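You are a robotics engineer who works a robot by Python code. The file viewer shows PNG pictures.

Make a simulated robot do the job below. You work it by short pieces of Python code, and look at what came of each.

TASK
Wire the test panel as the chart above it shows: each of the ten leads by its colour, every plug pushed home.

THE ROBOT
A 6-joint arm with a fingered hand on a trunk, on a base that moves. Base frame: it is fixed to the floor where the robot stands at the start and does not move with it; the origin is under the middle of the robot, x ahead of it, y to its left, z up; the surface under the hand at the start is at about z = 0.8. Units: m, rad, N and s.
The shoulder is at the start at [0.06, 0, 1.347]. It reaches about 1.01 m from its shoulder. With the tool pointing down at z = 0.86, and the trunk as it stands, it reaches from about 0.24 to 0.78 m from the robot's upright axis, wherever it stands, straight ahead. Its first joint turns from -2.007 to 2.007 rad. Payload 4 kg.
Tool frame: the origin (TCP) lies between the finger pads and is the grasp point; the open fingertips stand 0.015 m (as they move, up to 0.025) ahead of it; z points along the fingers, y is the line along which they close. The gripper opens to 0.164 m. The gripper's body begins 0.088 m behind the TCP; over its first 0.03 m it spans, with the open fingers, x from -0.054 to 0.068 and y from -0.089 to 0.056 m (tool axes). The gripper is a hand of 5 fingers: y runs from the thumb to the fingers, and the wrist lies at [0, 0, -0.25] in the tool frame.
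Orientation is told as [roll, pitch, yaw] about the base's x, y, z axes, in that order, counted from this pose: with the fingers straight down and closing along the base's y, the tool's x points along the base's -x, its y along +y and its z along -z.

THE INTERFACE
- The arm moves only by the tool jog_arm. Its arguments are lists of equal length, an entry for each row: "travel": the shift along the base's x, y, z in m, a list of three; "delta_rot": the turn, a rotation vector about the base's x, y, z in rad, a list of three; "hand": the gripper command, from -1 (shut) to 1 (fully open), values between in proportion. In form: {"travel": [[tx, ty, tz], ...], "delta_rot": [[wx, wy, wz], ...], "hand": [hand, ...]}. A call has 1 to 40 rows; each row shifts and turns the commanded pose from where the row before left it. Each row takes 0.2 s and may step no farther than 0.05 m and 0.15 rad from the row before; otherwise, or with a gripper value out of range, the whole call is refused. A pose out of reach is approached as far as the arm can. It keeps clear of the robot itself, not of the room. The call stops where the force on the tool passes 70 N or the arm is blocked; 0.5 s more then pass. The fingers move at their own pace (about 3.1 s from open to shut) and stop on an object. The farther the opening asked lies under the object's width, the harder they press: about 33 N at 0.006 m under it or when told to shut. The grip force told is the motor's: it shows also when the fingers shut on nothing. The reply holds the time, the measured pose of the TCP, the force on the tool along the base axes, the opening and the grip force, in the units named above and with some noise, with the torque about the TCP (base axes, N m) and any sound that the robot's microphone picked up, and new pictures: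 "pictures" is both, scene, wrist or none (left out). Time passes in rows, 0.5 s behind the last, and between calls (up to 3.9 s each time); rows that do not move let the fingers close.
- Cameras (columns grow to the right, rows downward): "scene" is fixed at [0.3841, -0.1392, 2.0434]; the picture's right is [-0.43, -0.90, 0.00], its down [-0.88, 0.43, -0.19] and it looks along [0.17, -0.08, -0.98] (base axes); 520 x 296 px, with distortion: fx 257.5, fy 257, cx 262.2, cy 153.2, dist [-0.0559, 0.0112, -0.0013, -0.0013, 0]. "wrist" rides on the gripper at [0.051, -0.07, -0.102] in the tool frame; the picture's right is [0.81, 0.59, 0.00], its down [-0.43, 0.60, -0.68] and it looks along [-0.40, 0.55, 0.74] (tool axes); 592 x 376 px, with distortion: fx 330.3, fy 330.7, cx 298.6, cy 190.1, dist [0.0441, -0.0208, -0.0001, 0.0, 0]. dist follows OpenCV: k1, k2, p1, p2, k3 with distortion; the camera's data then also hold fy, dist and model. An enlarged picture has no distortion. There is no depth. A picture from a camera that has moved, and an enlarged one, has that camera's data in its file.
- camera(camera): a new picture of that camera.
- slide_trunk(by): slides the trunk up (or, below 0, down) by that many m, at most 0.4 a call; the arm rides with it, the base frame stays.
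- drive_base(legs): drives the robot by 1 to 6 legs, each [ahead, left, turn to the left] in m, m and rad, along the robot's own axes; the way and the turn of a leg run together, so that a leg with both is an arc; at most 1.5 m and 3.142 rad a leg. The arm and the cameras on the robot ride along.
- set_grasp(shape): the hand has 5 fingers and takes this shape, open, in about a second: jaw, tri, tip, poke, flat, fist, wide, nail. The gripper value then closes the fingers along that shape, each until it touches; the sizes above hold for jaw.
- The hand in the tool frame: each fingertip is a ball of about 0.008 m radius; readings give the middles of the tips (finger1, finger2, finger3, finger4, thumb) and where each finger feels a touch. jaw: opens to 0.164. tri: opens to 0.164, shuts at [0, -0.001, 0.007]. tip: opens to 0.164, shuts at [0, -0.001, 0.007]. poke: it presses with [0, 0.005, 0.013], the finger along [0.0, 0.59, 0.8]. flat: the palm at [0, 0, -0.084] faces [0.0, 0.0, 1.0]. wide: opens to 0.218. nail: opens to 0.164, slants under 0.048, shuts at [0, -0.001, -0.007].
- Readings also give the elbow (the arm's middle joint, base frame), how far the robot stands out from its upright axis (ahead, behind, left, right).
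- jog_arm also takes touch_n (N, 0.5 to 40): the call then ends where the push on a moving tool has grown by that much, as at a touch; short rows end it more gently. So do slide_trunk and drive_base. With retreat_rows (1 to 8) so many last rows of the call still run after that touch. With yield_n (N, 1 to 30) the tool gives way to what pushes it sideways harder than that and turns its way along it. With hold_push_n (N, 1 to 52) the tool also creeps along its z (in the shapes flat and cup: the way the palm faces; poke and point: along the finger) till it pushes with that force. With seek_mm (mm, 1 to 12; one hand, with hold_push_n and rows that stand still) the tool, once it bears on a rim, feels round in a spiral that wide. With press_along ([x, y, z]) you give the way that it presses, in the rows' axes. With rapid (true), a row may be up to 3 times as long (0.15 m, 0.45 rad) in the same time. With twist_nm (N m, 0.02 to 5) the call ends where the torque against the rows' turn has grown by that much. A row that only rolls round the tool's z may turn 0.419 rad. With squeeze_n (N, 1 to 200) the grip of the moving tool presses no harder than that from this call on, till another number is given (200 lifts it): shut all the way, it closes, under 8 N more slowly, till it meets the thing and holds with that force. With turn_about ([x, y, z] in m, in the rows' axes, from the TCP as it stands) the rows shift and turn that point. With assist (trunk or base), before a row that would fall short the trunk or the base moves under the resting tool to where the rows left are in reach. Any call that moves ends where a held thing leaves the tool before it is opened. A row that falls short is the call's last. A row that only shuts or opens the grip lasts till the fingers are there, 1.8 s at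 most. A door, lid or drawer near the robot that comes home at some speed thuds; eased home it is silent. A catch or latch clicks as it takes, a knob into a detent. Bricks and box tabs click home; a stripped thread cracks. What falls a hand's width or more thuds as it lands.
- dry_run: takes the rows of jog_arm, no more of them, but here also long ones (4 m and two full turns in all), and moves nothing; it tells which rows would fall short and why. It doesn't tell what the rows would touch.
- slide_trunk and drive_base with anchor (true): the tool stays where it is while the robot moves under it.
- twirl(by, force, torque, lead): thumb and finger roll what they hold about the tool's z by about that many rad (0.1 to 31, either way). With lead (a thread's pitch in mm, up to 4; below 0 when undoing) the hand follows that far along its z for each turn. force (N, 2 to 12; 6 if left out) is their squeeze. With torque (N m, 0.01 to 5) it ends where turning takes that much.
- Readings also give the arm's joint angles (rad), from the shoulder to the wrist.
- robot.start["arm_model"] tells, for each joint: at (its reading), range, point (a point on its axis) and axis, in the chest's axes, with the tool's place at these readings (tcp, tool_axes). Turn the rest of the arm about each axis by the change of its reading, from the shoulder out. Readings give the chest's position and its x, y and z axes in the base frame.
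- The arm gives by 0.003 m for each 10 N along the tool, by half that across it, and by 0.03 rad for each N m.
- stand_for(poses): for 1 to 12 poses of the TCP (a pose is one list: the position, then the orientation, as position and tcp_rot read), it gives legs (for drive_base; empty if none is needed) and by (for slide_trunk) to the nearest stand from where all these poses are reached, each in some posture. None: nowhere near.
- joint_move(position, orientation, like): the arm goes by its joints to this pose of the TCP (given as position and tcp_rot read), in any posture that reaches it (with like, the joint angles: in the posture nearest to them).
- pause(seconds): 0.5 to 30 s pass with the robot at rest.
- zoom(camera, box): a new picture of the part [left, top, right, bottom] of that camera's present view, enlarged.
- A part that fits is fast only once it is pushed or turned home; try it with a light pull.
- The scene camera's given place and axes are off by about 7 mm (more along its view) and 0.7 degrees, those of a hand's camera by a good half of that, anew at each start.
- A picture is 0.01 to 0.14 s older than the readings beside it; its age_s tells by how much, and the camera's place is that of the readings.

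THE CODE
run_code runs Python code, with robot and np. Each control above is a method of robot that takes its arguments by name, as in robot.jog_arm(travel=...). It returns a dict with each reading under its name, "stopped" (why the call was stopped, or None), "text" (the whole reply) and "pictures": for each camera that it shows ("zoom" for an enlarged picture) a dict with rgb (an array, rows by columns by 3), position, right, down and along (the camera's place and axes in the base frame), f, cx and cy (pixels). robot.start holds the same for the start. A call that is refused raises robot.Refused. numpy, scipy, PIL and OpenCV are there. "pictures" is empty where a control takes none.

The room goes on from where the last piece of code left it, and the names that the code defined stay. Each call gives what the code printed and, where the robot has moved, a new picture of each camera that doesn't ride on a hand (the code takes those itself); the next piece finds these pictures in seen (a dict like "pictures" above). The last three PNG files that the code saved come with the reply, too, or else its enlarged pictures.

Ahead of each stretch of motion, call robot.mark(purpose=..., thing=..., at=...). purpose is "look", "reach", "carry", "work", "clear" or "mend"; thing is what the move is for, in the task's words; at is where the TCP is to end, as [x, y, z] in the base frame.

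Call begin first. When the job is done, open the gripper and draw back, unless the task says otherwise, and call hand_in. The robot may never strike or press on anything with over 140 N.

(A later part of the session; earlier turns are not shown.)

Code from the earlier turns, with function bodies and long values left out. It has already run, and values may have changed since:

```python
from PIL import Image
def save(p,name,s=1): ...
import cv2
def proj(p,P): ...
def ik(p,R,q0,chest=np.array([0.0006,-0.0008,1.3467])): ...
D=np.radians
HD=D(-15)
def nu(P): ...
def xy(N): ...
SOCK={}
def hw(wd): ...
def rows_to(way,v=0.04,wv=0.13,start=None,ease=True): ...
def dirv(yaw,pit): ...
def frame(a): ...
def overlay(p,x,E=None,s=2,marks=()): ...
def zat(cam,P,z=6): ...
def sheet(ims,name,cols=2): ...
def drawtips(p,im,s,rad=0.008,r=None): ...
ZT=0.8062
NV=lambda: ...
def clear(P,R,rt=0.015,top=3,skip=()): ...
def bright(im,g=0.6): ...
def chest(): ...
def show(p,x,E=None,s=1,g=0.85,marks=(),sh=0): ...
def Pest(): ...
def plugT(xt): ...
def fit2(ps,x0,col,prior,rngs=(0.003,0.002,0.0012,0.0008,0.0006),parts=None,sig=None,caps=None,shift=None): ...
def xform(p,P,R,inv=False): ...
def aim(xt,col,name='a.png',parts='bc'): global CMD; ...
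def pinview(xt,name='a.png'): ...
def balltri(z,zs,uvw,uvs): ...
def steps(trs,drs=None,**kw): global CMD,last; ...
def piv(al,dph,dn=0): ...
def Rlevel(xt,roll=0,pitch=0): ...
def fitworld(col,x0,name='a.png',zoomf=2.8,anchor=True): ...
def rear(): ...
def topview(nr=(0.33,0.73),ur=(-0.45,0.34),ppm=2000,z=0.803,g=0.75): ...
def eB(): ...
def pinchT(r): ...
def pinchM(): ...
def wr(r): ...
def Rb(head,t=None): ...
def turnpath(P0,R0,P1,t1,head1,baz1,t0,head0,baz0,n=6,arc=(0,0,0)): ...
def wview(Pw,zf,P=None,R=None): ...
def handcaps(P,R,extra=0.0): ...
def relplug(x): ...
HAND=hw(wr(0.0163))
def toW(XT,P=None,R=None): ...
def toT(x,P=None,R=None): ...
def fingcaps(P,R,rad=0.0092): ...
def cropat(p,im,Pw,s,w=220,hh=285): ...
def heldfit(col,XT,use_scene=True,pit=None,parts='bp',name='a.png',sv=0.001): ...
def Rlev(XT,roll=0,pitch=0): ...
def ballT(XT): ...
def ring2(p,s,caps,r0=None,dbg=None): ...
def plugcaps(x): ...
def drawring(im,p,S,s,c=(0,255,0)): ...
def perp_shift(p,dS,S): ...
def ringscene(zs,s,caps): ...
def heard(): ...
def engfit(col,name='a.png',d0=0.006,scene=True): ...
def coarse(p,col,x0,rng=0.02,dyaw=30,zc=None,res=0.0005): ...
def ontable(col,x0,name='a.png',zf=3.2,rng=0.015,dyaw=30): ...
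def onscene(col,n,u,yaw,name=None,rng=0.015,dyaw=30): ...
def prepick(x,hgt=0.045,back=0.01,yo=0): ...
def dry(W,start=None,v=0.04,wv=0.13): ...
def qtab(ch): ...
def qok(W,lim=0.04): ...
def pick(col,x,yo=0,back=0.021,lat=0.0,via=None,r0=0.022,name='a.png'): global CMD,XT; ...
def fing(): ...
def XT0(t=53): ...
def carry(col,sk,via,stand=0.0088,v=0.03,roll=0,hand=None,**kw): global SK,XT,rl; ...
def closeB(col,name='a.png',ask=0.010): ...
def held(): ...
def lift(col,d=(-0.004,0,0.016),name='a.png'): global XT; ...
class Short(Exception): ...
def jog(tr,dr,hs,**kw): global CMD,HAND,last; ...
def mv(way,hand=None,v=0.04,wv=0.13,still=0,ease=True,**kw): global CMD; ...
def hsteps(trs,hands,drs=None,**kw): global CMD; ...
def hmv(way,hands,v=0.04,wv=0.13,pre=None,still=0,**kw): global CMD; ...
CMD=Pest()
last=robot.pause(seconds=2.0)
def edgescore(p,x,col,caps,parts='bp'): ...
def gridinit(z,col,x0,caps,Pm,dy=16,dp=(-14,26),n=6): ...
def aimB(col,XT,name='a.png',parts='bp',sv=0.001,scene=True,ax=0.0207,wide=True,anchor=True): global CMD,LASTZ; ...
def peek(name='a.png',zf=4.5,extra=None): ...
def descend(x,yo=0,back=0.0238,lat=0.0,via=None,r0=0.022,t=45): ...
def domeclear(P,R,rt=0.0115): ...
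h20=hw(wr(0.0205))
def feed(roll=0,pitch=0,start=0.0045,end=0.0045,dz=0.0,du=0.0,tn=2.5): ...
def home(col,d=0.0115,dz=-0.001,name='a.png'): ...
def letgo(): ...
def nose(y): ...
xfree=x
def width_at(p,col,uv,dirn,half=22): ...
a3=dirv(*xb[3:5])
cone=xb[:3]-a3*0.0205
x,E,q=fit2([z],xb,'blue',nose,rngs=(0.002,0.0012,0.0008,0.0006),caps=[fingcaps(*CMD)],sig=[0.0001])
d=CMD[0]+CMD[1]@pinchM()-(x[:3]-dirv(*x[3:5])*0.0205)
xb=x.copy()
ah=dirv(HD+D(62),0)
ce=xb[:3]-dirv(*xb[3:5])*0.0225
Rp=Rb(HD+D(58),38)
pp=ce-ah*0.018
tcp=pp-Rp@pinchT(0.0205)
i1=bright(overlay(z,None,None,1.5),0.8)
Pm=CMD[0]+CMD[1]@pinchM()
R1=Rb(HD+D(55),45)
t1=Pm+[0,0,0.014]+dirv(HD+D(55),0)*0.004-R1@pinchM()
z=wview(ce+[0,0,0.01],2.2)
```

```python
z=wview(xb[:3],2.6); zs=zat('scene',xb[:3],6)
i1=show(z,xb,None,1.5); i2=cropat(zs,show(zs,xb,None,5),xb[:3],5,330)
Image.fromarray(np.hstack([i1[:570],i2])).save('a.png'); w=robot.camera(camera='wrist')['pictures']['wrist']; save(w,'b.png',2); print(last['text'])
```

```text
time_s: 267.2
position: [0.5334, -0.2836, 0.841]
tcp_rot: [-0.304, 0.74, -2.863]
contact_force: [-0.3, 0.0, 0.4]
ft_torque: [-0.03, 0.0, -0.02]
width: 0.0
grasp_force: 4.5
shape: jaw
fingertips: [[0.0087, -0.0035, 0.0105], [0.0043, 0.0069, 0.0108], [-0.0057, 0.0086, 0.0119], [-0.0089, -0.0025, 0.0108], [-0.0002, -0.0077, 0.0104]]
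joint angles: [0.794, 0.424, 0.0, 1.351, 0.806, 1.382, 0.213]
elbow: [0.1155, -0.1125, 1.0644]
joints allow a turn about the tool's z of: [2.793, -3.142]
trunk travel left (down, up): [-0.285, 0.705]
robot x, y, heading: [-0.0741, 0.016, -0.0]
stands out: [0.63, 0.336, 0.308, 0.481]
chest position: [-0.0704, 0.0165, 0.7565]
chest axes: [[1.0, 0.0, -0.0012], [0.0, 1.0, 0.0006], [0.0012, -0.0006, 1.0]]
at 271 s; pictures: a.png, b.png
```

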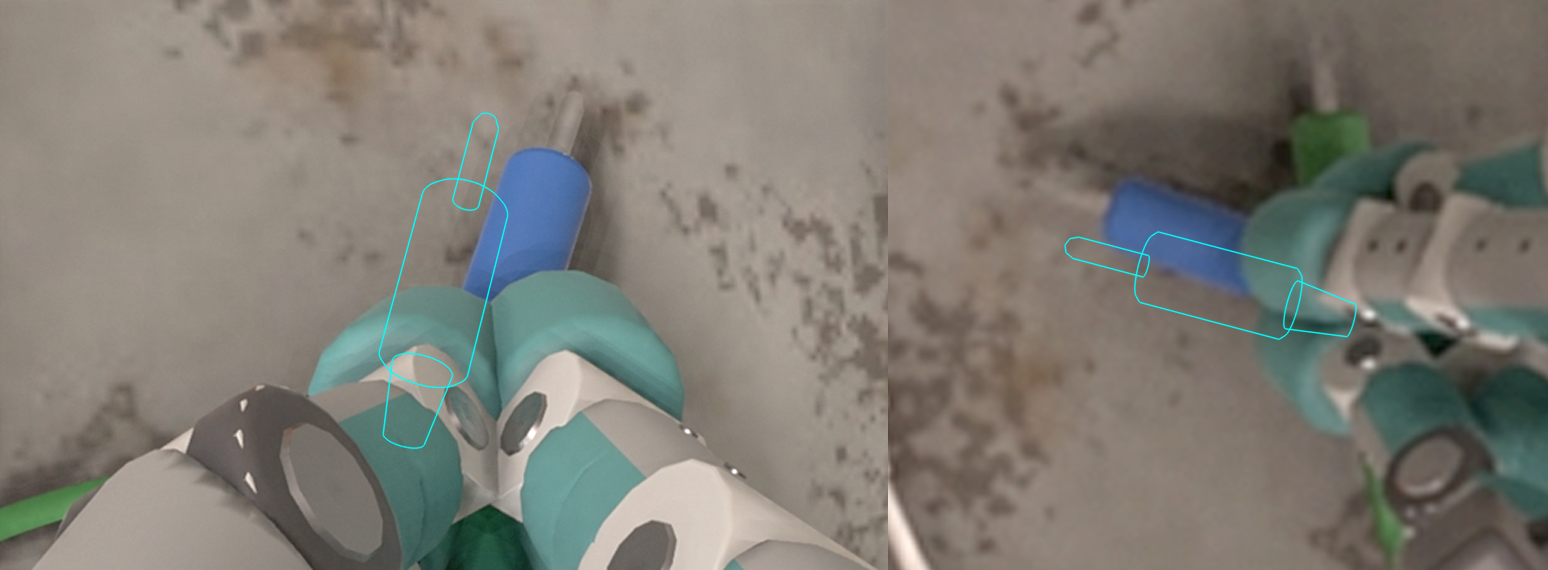

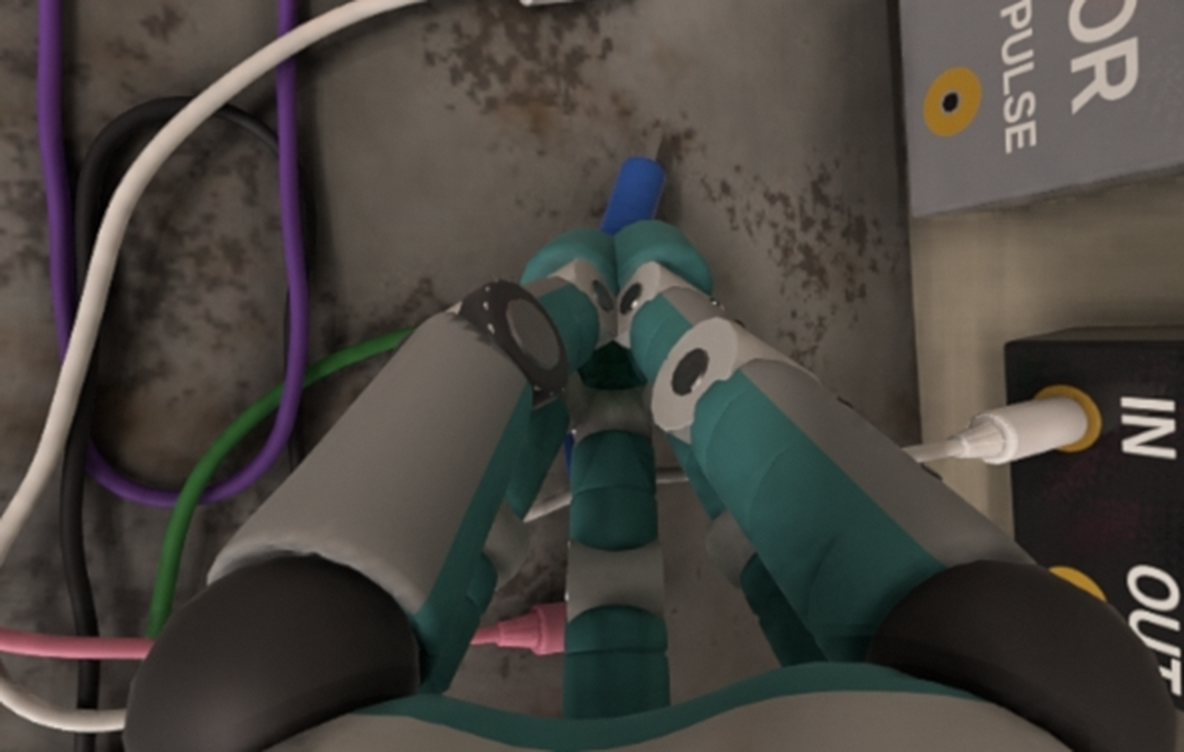

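```python
P0=CMD[0].copy(); R1=Rb(HD+D(52),45)
mv([(P0+xy([0.005,0.012,0.008]),R1),(P0+xy([0.012,0.030,0.006]),R1),(P0+xy([0.014,0.036,-0.011]),R1)],v=0.009,wv=0.06); fing()
z=wview(xy([0.62,-0.08,0.807]),2.2); i1=bright(overlay(z,None,None,1.5),0.8)
hsteps([[0,0,0.002],[0,0,0.004],[0,0,0.008],[0,0,0.008],[0,0,0]],[hw(0.026),hw(0.03),hw(0.04),hw(0.046),hw(0.046)]); fing()
xg,i2=ontable('blue',np.r_[xy([0.622,-0.077,ZT]),HD+D(55),0],None,zf=2.4,rng=0.02,dyaw=30); sheet([i1,i2],'a.png')
w=robot.camera(camera='wrist')['pictures']['wrist']; save(w,'b.png',2)
```

```text
t 275.3 nu [ 0.6021 -0.1062  0.8303] err [ 0.4 -0.7  0.7] F [-0.8  0.2 -0.9] stop None []
r [ 9.4  8.8 10.3  9.2  7.7] z [10.5 11.1 11.9 10.8 10.4] pair gap 11.6 w 0.0 g 5.2 touch(fwd,left,up) 
t 277.0 nu [ 0.6022 -0.1051  0.8517] F [0.  0.3 0.2] stop None []
r [24.3 24.1 27.  28.5 26.1] z [7.4 7.1 1.9 2.6 6.8] pair gap 32.8 w 0.0394 g 0.0 touch(fwd,left,up) 
blue nu [ 0.6003 -0.0893  0.8063] d [-21.7 -12.3   0.1] yaw 90.7 pitch -0.7 [20] 0.9 [0.3 0.3 0.4 1.3 1.7]
at 277 s; pictures: scene, a.png, b.png
```

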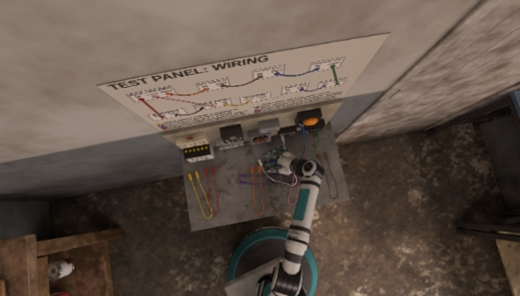

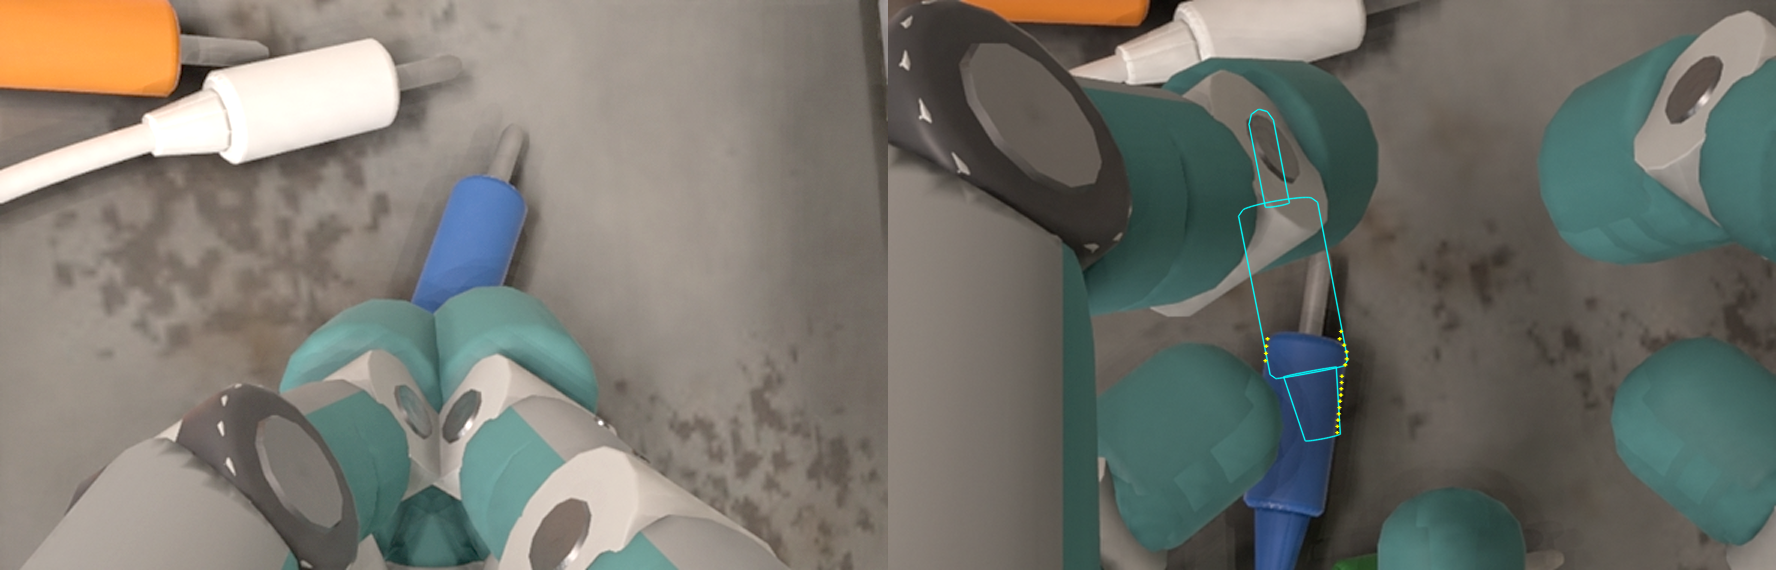

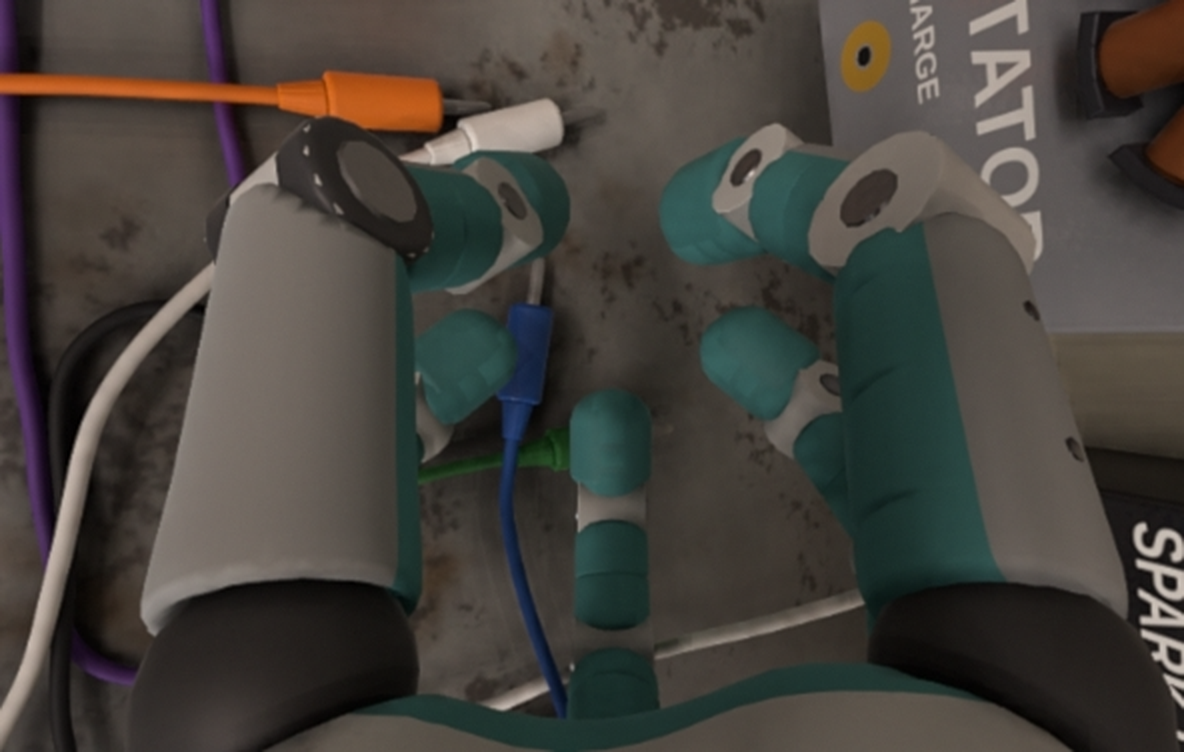

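```python
xg,i1=ontable('blue',np.r_[xy([0.59,-0.108,ZT]),HD+D(68),0],None,zf=2.4,rng=0.01,dyaw=15)
z=wview(xy([0.585,-0.135,0.805]),2.4); 
for nm,uv in [('green rim',None)]: pass
def mapview(nr,ur,ppm=7000,zc=0.804,zf=1.6):
    z=wview(xy([np.mean(nr),np.mean(ur),zc]),zf); ns=np.arange(nr[1],nr[0],-1/ppm); us=np.arange(ur[1],ur[0],-1/ppm)
    N,U=np.meshgrid(ns,us,indexing='ij'); q=proj(z,xy(np.stack([N,U,np.full_like(N,zc)],-1).reshape(-1,3))).astype(np.float32).reshape(len(ns),len(us),2)
    im=bright(cv2.remap(z['rgb'],q[...,0],q[...,1],cv2.INTER_CUBIC),0.7).copy()
    for n_ in np.arange(np.ceil(nr[0]*50)/50,nr[1],0.02):
        y=int((nr[1]-n_)*ppm); cv2.line(im,(0,y),(10,y),(255,255,0),1); cv2.putText(im,'%.2f'%n_,(12,y+4),0,0.45,(255,255,0),1)
    for u_ in np.arange(np.ceil(ur[0]*50)/50,ur[1],0.02):
        x=int((ur[1]-u_)*ppm); cv2.line(im,(x,len(ns)-10),(x,len(ns)),(255,255,0),1); cv2.putText(im,'%.2f'%u_,(x-20,len(ns)-14),0,0.45,(255,255,0),1)
    return im
Image.fromarray(mapview((0.53,0.64),(-0.2,-0.04))).save('b.png'); Image.fromarray(i1).save('a.png')
Image.fromarray(topview((0.42,0.73),(-0.36,0.0),3000)).save('c.png')
```

```text
blue nu [ 0.5967 -0.1089  0.8071] d [ 6.7 -0.9  0.9] yaw 68.8 pitch -3.6 [54] 0.43 [0.1 0.1 0.4 0.5 1.4]
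at 277 s; pictures: b.png, a.png, c.png
```

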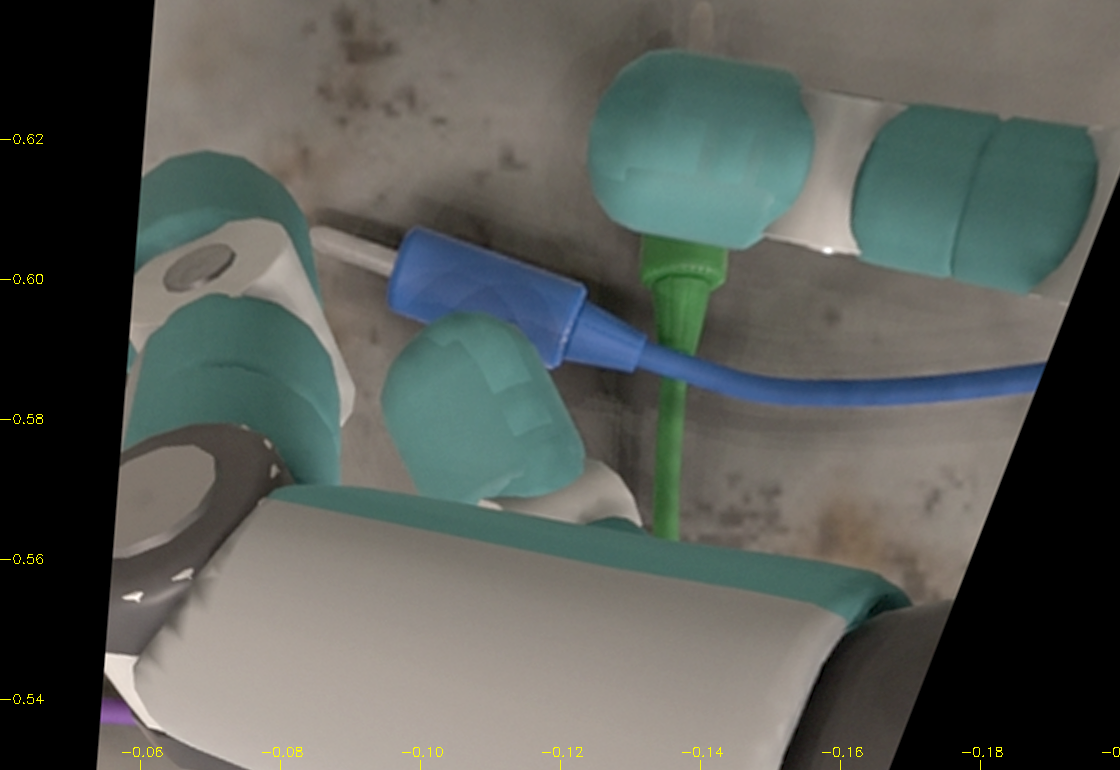

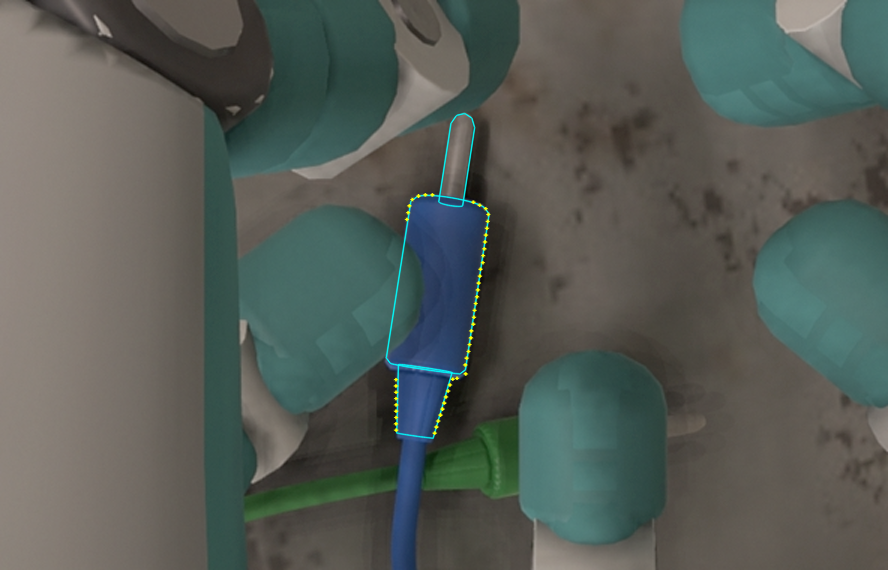

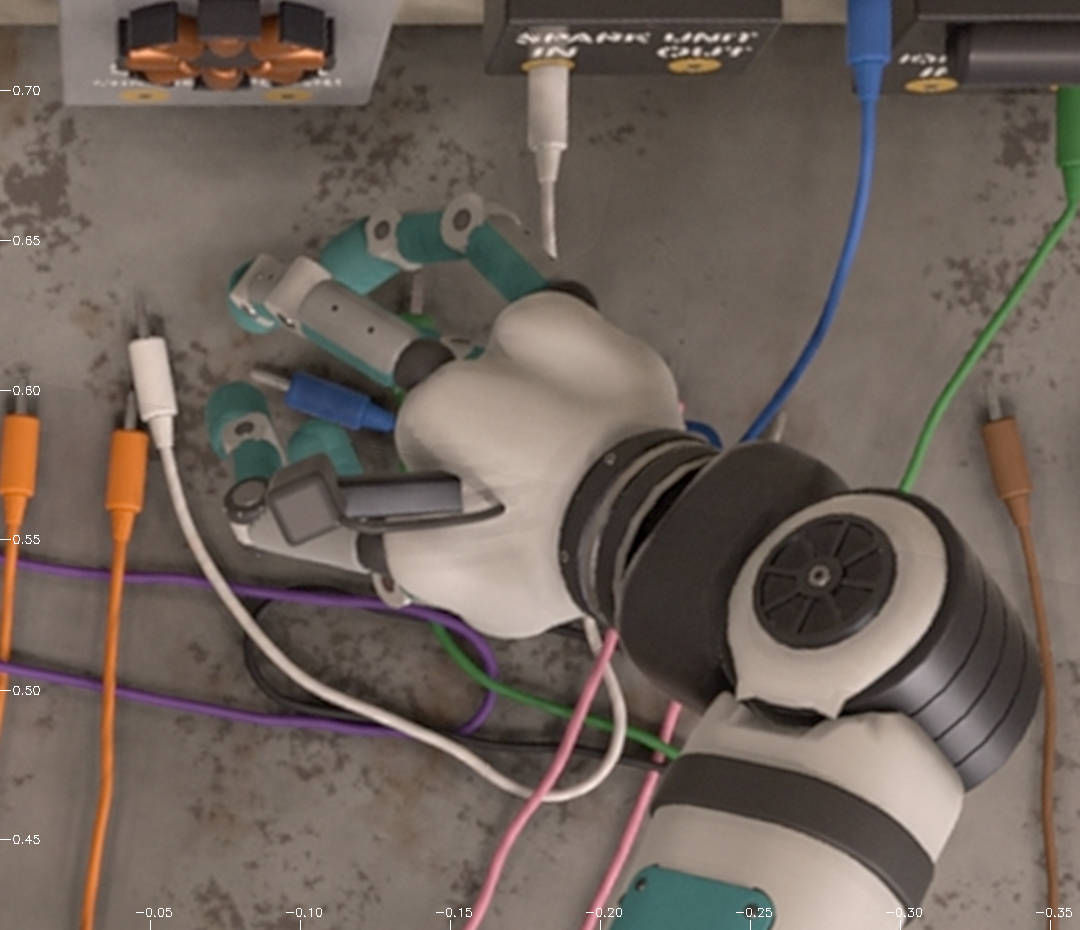

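```python
robot.mark(purpose='mend',thing='blue lead, second plug: bring it onto free table by its cord',at=list(xy([0.63,-0.09,0.822])))
last=robot.slide_trunk(by=0.06,anchor=True); CMD=Pest(); print(nu(CMD[0]),last['joint angles'],last['chest position'])
xg,i1=ontable('blue',xg,None,zf=2.4,rng=0)
ce=xg[:3]-dirv(xg[3],0)*0.0225; Rp=Rb(HD+D(64),43); pp=ce-dirv(HD+D(77),0)*0.021; pp[2]=0.8098; tcp=pp-Rp@pinchT(0.0205); print(nu(pp))
hmv([(tcp+[0,0,0.014],Rp),(tcp,Rp)],[hw(0.034),h20],v=0.012,wv=0.07); fing()
z=wview(ce,2.2); i1=bright(overlay(z,None,None,1.5),0.8)
hsteps([[0,0,-0.002],[0,0,0]],[hw(0.006)]*2,squeeze_n=8); fing()
z=wview(ce,2.2); sheet([i1,bright(overlay(z,None,None,1.5),0.8)],'a.png')
```

```text
[ 0.6023 -0.1051  0.8515] [0.724, 0.408, 0.0, 1.492, 0.841, 1.213, 0.201] [-0.0698, 0.0171, 0.8144]
blue nu [ 0.5966 -0.109   0.8072] d [-0.1 -0.1  0.2] yaw 68.7 pitch -4.2 [55] 0.43 [0.1 0.1 0.4 0.5 1.5]
[ 0.5837 -0.1504  0.8098]
t 280.4 nu [ 0.5864 -0.145   0.8267] err [-0.5 -1.2  0.5] F [-0.4  0.3 -0.4] stop None [] q [0.787, 0.538, 0.0, 1.342, 0.757, 1.396, 0.042]
r [20.5 20.1 20.8 19.9 20. ] z [6.  6.9 7.1 5.8 5.6] pair gap 23.3 w 0.0259 g 0.1 touch(fwd,left,up) 
t 281.3 nu [ 0.5872 -0.1454  0.8244] F [-0.2 -0.1  0.2] stop None []
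r [12.7 12.  11.6 12.9 12.9] z [6.  5.5 7.4 7.4 5.8] pair gap 15.3 w 0.0094 g 2.1 touch(fwd,left,up)
at 281 s; pictures: scene, a.png
```

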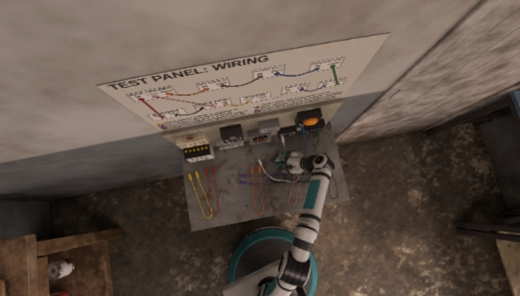

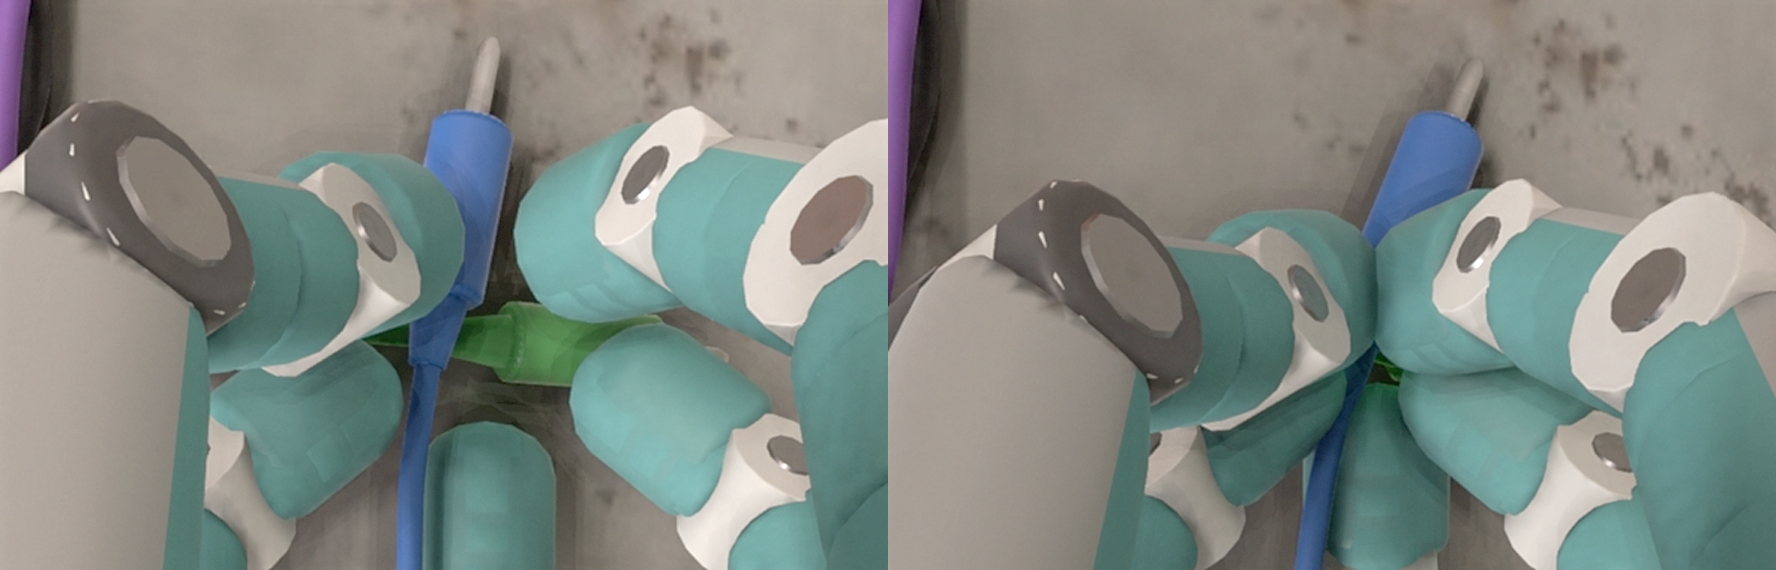

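```python
pm=pinchM(); R1=Rb(HD+D(60),46); Pm=CMD[0]+CMD[1]@pm; print(nu(Pm))
W=[(Pm+xy([0.002,0.004,0.013])-R1@pm,R1),(xy([0.612,-0.115,0.828])-R1@pm,R1),(xy([0.624,-0.098,0.815])-R1@pm,R1)]
print(clear(W[-1][0]-[0,0,0.006]+dirv(HD+D(60),0)*0.012,R1,0.019))
mv(W,v=0.01,wv=0.05); fing()
hsteps([[0,0,-0.002]]*5,[HAND]*5,touch_n=2.5); fing()
z=wview(xy([0.64,-0.07,0.807]),2.2); i1=bright(overlay(z,None,None,1.5),0.8)
d=CMD[1]@(pinchM()-pinchT(0.0178)); print(nu(d))
hsteps([d+[0,0,0.0005],[0,0,0]],[hw(wr(0.0178))]*2); fing()
x0=np.r_[CMD[0]+CMD[1]@pinchM()+dirv(HD+D(62),0)*0.026,HD+D(62),0]; x0[2]=ZT
xg,i2=ontable('blue',x0,None,zf=2.6,rng=0.012,dyaw=18); print(relplug(xg)); sheet([i1,i2],'a.png')
```

```text
[ 0.5858 -0.1469  0.8125]
[(-4.1, 'table', 'f3.0'), (12.6, 'sta', 'f2.2'), (14.4, 'plug_spaI', 'f2.2')]
t 284.5 nu [ 0.6229 -0.096   0.8272] err [-2.4  1.2  0.2] F [-0.1 -0.7  0.2] stop None []
r [11.7 11.4 11.6 11.3 12.2] z [6.4 6.8 7.4 5.8 6.5] pair gap 14.4 w 0.0067 g 0.0 touch(fwd,left,up) 
t 285.7 nu [ 0.6226 -0.0967  0.8249] F [ 0.3 -0.2 -0.1] stop stopped in row 3: the force on the tool changed by as much a []
r [12.5 11.8 10.6 10.4 12.2] z [6.6 6.7 7.1 6.4 6.5] pair gap 12.9 w 0.0061 g 0.0 touch(fwd,left,up) 3:[-33.  -21.1  -2.3]
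[0.002  0.0035 0.0045]
t 286.6 nu [ 0.6255 -0.0922  0.8306] F [ 0.3  0.6 -0.1] stop None []
r [18.3 17.1 18.2 17.7 17.9] z [7.  6.2 3.4 5.  7. ] pair gap 15.9 w 0.0213 g 0.0 touch(fwd,left,up) 3:[-31.2 -20.1  -4.4]
blue nu [ 0.6387 -0.0718  0.8065] d [4.2 5.1 0.3] yaw 67.2 pitch -1.5 [34] 0.39 [0.2 0.1 0.4 0.7 1.6]
[-32.2   4.3   9.7]
at 287 s; pictures: scene, a.png
```

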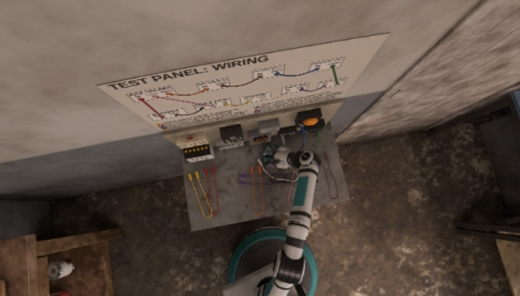

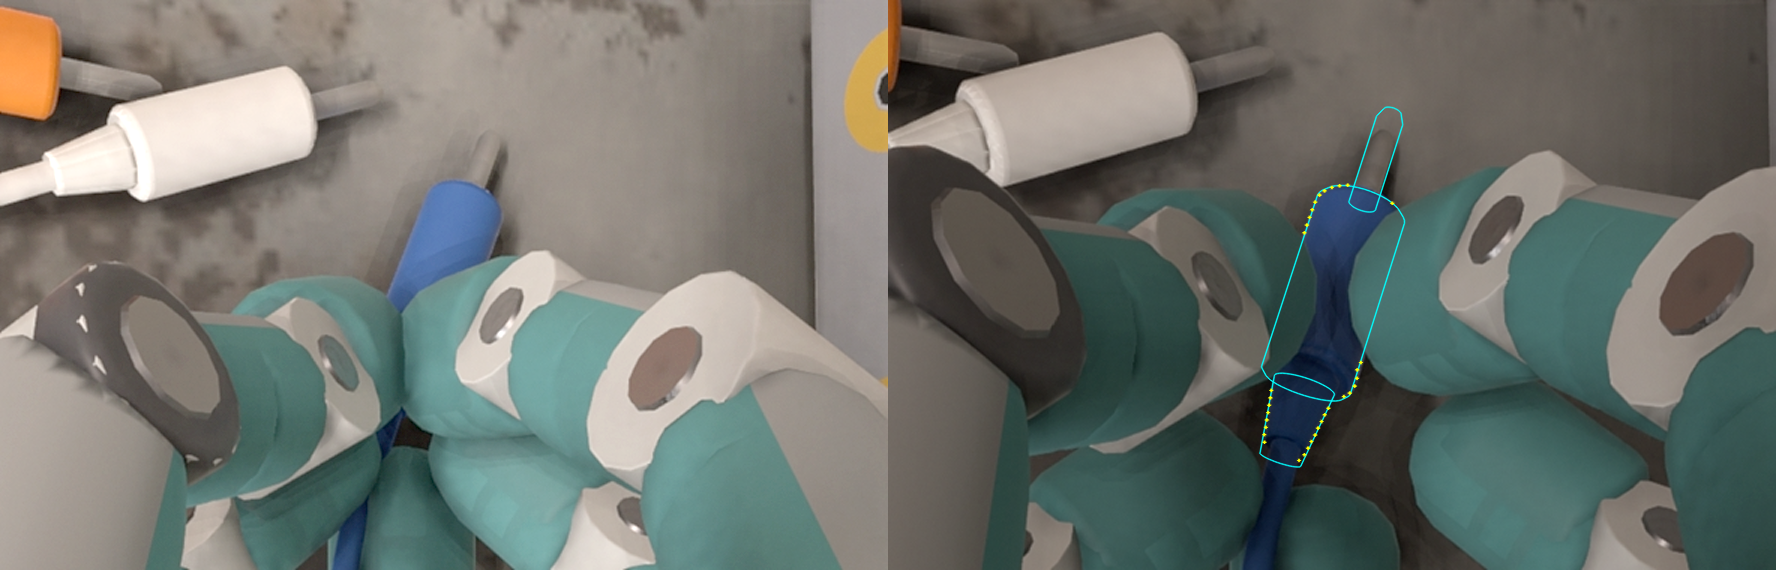

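```python
last=robot.pause(seconds=0.5); fing(); print(last['fingertips'],last['touch'] if 'touch' in last else None)
CMD=Pest(); z=wview(xg[:3]-dirv(xg[3],0)*0.012,3.2); caps=fingcaps(*CMD)
for p0 in (-10,-22):
    x0=xg.copy(); x0[4]=D(p0); x0[2]=ZT-0.0125*np.sin(x0[4])
    x,E,q=fit2([z],x0,'blue',nose,rngs=(0.002,0.0012,0.0008,0.0006),parts=['bcp'],caps=[caps],sig=[0.0001]); print(np.round(nu(x[:3]),4),np.round(np.degrees([x[3]-HD,x[4]]),1),q['n'],q['med'],q['sd'],'cone end',np.round(nu(x[:3]-dirv(*x[3:5])*0.0225),4),'pinch',np.round(nu(CMD[0]+CMD[1]@pinchM()),4))
Image.fromarray(np.hstack([bright(overlay(z,None,None,1.5),0.6),drawtips(z,show(z,x,E[0],1.5,0.6),1.5)])).save('a.png')
```

```text
r [18.3 17.1 17.2 18.3 17.9] z [7.  6.2 5.2 6.7 7. ] pair gap 19.1 w 0.0195 g 0.1 touch(fwd,left,up) 
[[0.0174, -0.0056, 0.007], [0.0107, 0.0133, 0.0062], [-0.0112, 0.0131, 0.0052], [-0.0177, -0.0048, 0.0067], [0.0002, -0.0179, 0.007]] None
[ 0.6358 -0.0711  0.8063] [64.2  0.2] [39] 0.18 [0.5 0.1 0.9 1.5 3.9] cone end [ 0.626  -0.0914  0.8062] pinch [ 0.6219 -0.0975  0.8155]
[ 0.6338 -0.0718  0.8173] [ 64.5 -37.6] [20] 0.82 [0.3 0.1 0.6 1.  0.9] cone end [ 0.6261 -0.0879  0.831 ] pinch [ 0.6219 -0.0975  0.8155]
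at 287 s; pictures: scene, a.png
```

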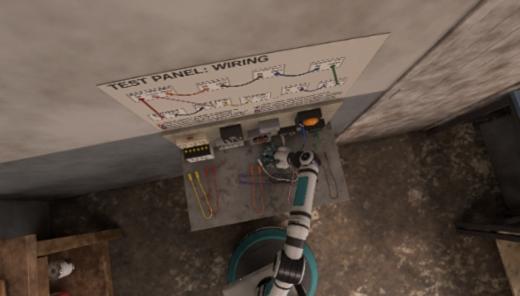

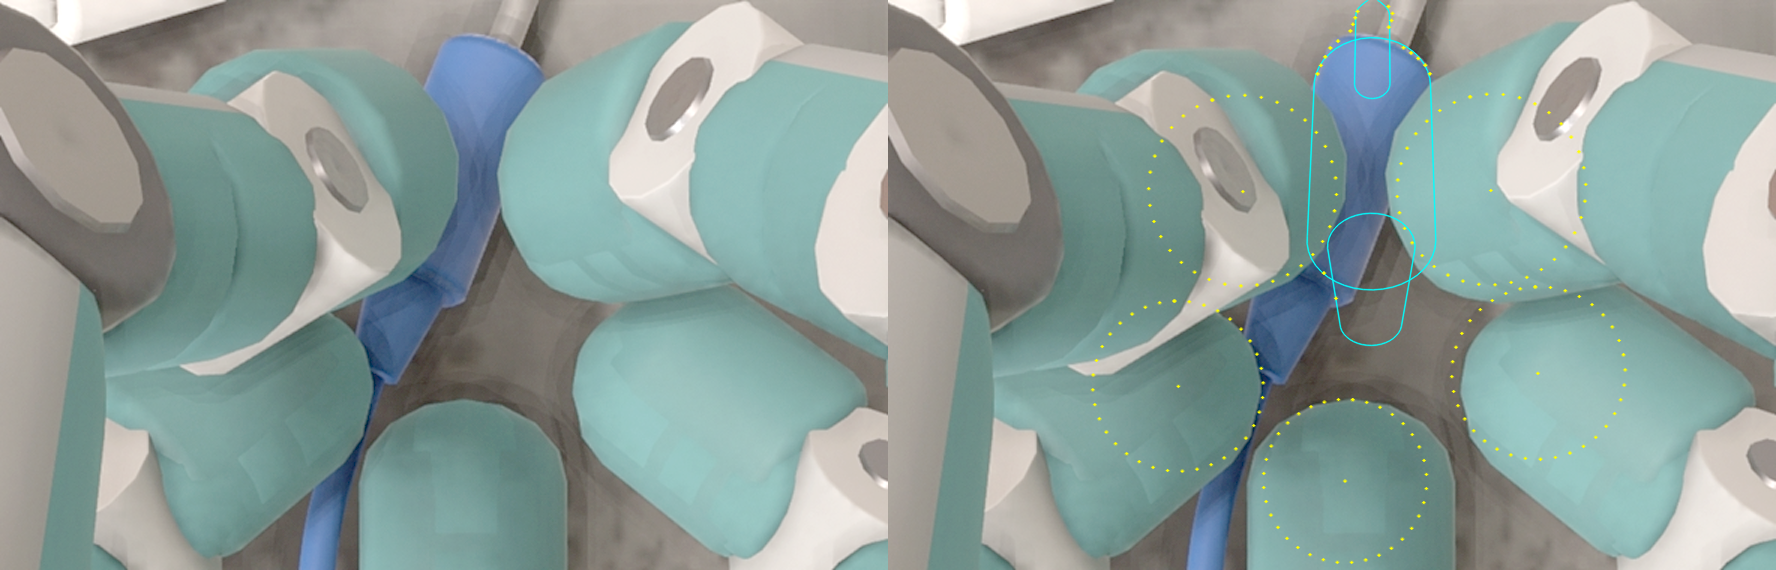

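```python
xg,i1=ontable('blue',np.r_[xy([0.6358,-0.0711,ZT]),HD+D(64),0],None,rng=0); print(relplug(xg),last['joint angles'])
def press_pick(col,x,yo=0,back=0.0225,lat=0.0,via=None,r0=0.0205,t=45,name='a.png',sq=8):
    a=dirv(x[3],0); l=frame(a)[0]; R=Rb(x[3]+yo,t); pp=x[:3]-a*back+l*lat; pp[2]=0.8085; tcp=pp-R@pinchT(r0)
    if via is None: via=[np.array([0,0,0.016])-a*0.002] if CMD[0][2]-tcp[2]>0.02 else []
    W=[(tcp+v,R) for v in via]+[(tcp+[0,0,0.005],R)]
    tr,dr,ps=rows_to(W,0.005,0.06,start=CMD,ease=False); tr+=[[0,0,-0.003]]*2+[[0,0,-0.0025]]*2+[[0,0,-0.0018]]; dr+=[[0,0,0]]*5
    hsteps(tr,[hw(wr(r0))]*len(tr),dr,touch_n=11); fing(); Fz=last['contact_force'][2]
    x1,i1=ontable(col,x,None,rng=0); rp=relplug(x1); print('rel',rp); Image.fromarray(i1).save('b.png')
    if Fz<5 or abs(rp[1])>2.2 or not -24.5<rp[0]<-18 or rp[2]>5.5 or abs(x1[3]-x[3]-yo)>D(9): print('NOT AS PLANNED'); return False
    return squeeze(sq)
def squeeze(sq=8):
    hsteps([[0,0,-0.002],[0,0,0]],[hw(0.004)]*2,squeeze_n=sq); fing(); return held()
for t_ in (38,40,42): 
    R=Rb(xg[3]-D(2),t_); print(t_,np.round(ik(xg[:3]-dirv(xg[3],0)*0.0225-R@pinchT(0.0205)+[0,0,0.008],R,np.array(last['joint angles']),chest())[0],2))
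```

```text
blue nu [ 0.6348 -0.0714  0.8064] d [-1.  -0.3  0.2] yaw 64.9 pitch -0.8 [30] 0.15 [0.2 0.1 0.4 0.7 1.6]
[-29.1   0.7   9.1] [0.696, 0.539, 0.0, 1.354, 0.84, 1.299, 0.129]
38 [0.64 0.56 0.   1.28 0.69 1.32 0.21]
40 [0.65 0.56 0.   1.29 0.72 1.32 0.19]
42 [0.66 0.56 0.   1.3  0.76 1.32 0.16]
at 287 s; pictures: 1039_zoom.png
```

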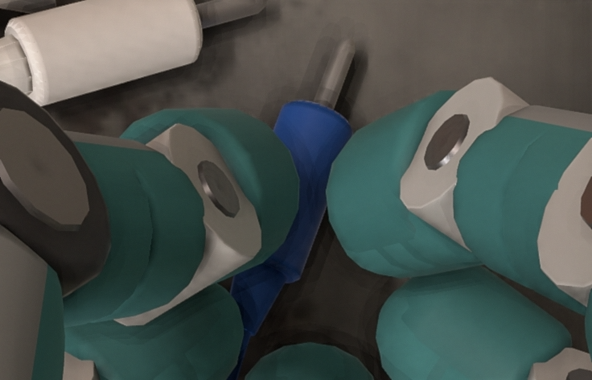

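```python
robot.mark(purpose='reach',thing='blue lead, second plug',at=list(xg[:3]-dirv(xg[3],0)*0.017+[0,0,0.012]))
ok=press_pick('blue',xg,D(-1),t=39)
if ok:
    robot.mark(purpose='carry',thing='blue lead, second plug, to flasher OUT',at=list(SOCK['flaO']-NV()*0.05))
    Pm=CMD[0]+CMD[1]@pinchM(); R1=Rb(HD+D(55),44); mv([(CMD[0]+[0,0,0.008],CMD[1]),(CMD[0]+xy([-0.008,-0.003,0.026]),R1)],v=0.009,wv=0.06); fing()
    if held(): XT,rl=aimB('blue',XT0(45),anchor=False)
```

```text
t 289.6 nu [ 0.6291 -0.0862  0.821 ] F [-1.2 -1.2  9.4] stop None []
r [20.8 20.6 18.1 17.6 19.3] z [6.4 6.6 4.8 5.6 6.7] pair gap 22.9 w 0.0239 g 0.0 touch(fwd,left,up) 3:[ -0.8 -10.4  -8.9] 4:[-1.1 10.9 -8.4]
blue nu [ 0.6364 -0.0729  0.8066] d [ 1.6 -1.4  0.2] yaw 65.2 pitch -1.6 [38] 0.11 [0.2 0.1 0.4 0.7 1.5]
rel [-22.5   0.9   1.7]
t 290.5 nu [ 0.6298 -0.0845  0.8175] F [-0.9 -2.   6.3] stop None []
r [12.1 12.3 11.9 13.1 12.3] z [6.4 6.9 5.  4.8 6.5] pair gap 18.3 w 0.0094 g 7.9 touch(fwd,left,up) 3:[ 1.2 -8.1 -2.9] 4:[ 1.5  6.3 -2.8]
t 292.1 nu [ 0.6216 -0.0878  0.8407] err [-0.2 -0.3 -2.8] F [-0.2 -0.6 -0.6] stop None []
r [ 9.1 10.  12.  10.7  9.8] z [6.  6.1 6.1 5.7 6.6] pair gap 15.9 w 0.0064 g 7.7 touch(fwd,left,up) 3:[ 2.6 -4.9  0.4] 4:[2.9 6.1 1.3]
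cands [(np.float64(25.2), [56.3, 5.2]), (np.float64(25.1), [54.9, 1.6]), (np.float64(25.1), [54.8, 1.8]), (np.float64(25.1), [54.8, 1.8]), (np.float64(23.4), [56.3, -5.9])]
ring [0. 0. 0.] None scene [0. 0. 0.] 0 | ball rel [ -40.3  196.6 -174.4] yaw 57.9 pitch -5.7 pinch [-21.6   1.1   0.9] [29, 38] 0.48 [0.5 0.1 0.9 0.6 1.1] sh [-1.2  0.9 -0.3]
at 292 s; pictures: scene, b.png, a.png
```

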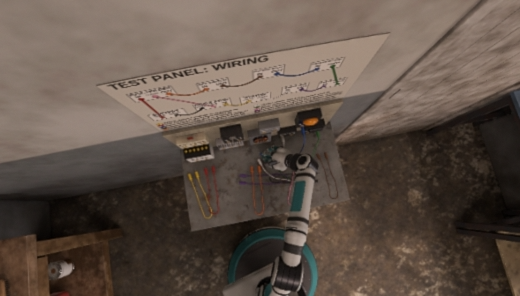

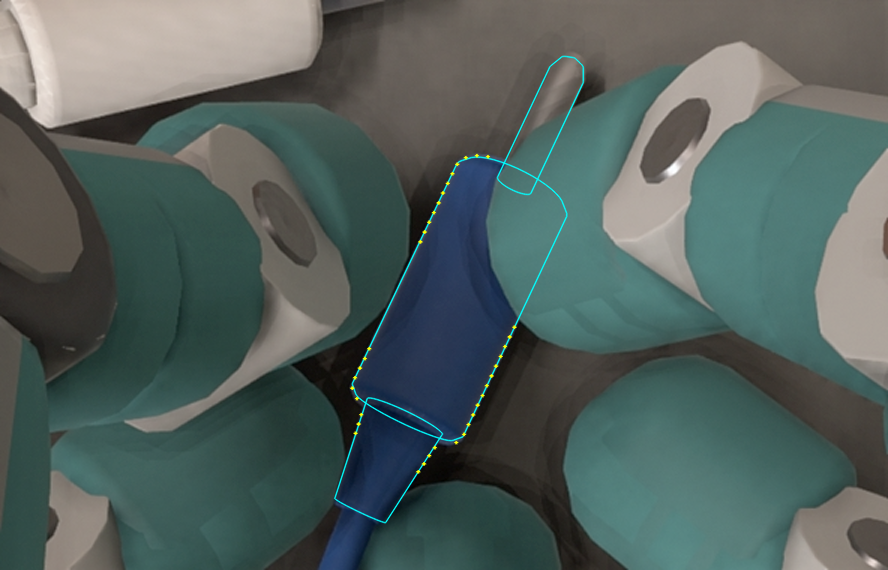

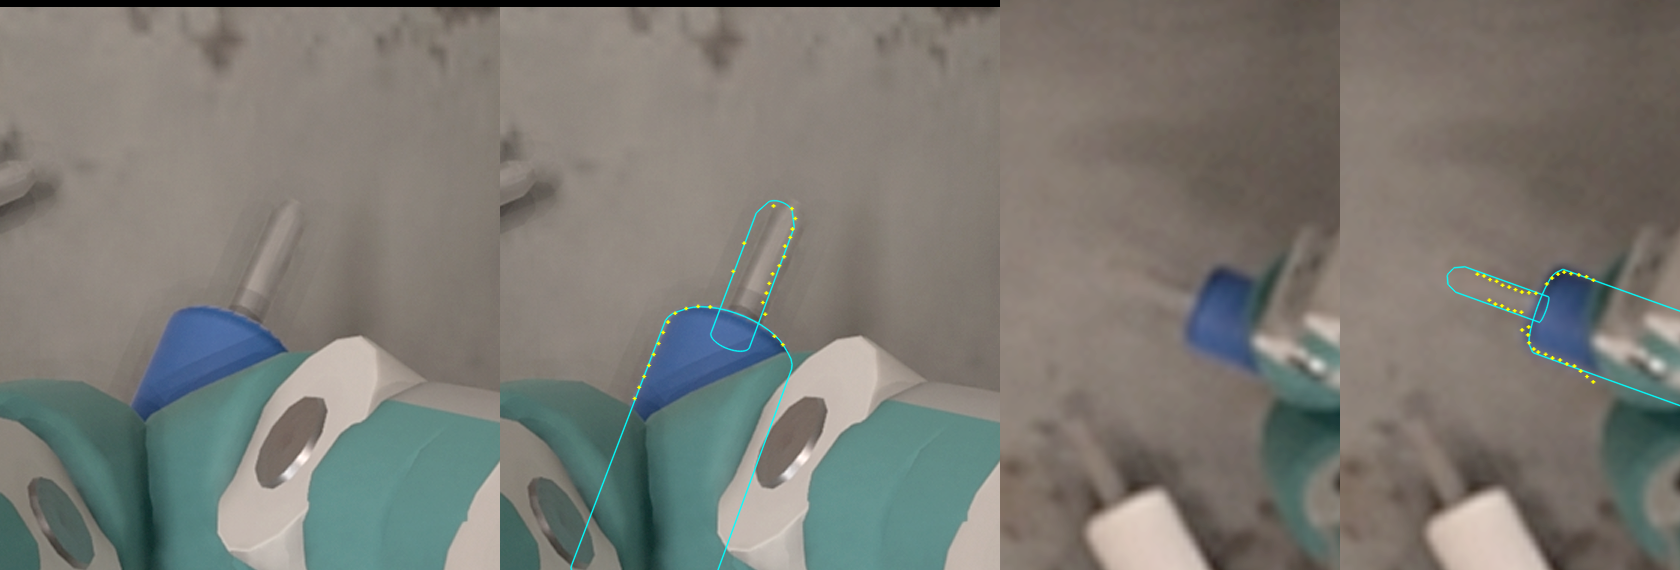

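```python
XT=XT0(46); SK='flaO'; RO=D(-8); Ri=Rlev(XT,RO); tg=SOCK[SK]-NV()*0.013-Ri@ballT(XT)
W=[(xy([0.605,-0.092,0.90]),Rb(HD+D(38),45)),(xy([0.60,-0.11,0.99]),Rb(HD+D(12),46)),(tg-NV()*0.016,Ri),(tg,Ri)]
print(min(clear(P,R,0.012,1)[0] for P,R in rows_to(W,0.02,0.1,start=CMD)[2]))
mv(W,hand=-1.0,v=0.028,wv=0.11); fing()
if held(): XT,rl=aimB('blue',XT)
```

```text
(30.4, 'table', 'f3.0')
t 295.0 nu [ 0.6311 -0.1312  1.0234] err [ 0.5 -0.  -2.5] F [ 0.   0.3 -0.6] stop None []
r [11.4 11.9 13.1 12.7 10.3] z [11.1 12.  11.7 10.3 10.9] pair gap 17.0 w 0.0 g 0.1 touch(fwd,left,up) 
NO HOLD
at 295 s; pictures: scene
```

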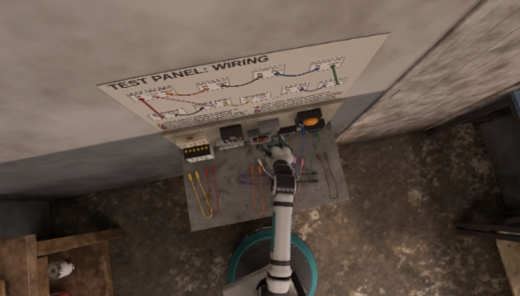

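```python
print(last['text']); w=robot.camera(camera='wrist')['pictures']['wrist']; save(w,'b.png',2)
zs=zat('scene',SOCK[SK]-NV()*0.04,4); save(zs,'a.png',2.5)
```

```text
time_s: 295.0
position: [0.5788, -0.2838, 1.0235]
tcp_rot: [-0.127, 0.802, 2.584]
contact_force: [0.1, 0.3, -0.6]
ft_torque: [0.0, -0.01, 0.01]
width: 0.0
grasp_force: 0.1
shape: jaw
fingertips: [[0.0111, -0.0028, 0.0111], [0.0071, 0.0096, 0.012], [-0.006, 0.0116, 0.0117], [-0.0119, -0.0043, 0.0103], [-0.0006, -0.0103, 0.0109]]
joint angles: [0.508, 0.108, 0.0, 1.47, 0.131, 0.761, 1.511]
elbow: [0.0562, -0.0218, 1.1624]
joints allow a turn about the tool's z of: [1.396, -4.538]
trunk travel left (down, up): [-0.342, 0.648]
robot x, y, heading: [-0.0741, 0.016, -0.0]
stands out: [0.676, 0.336, 0.308, 0.333]
chest position: [-0.0699, 0.0175, 0.8144]
chest axes: [[1.0, 0.0, -0.001], [0.0, 1.0, -0.0001], [0.001, 0.0001, 1.0]]
at 298 s; pictures: b.png, a.png
```

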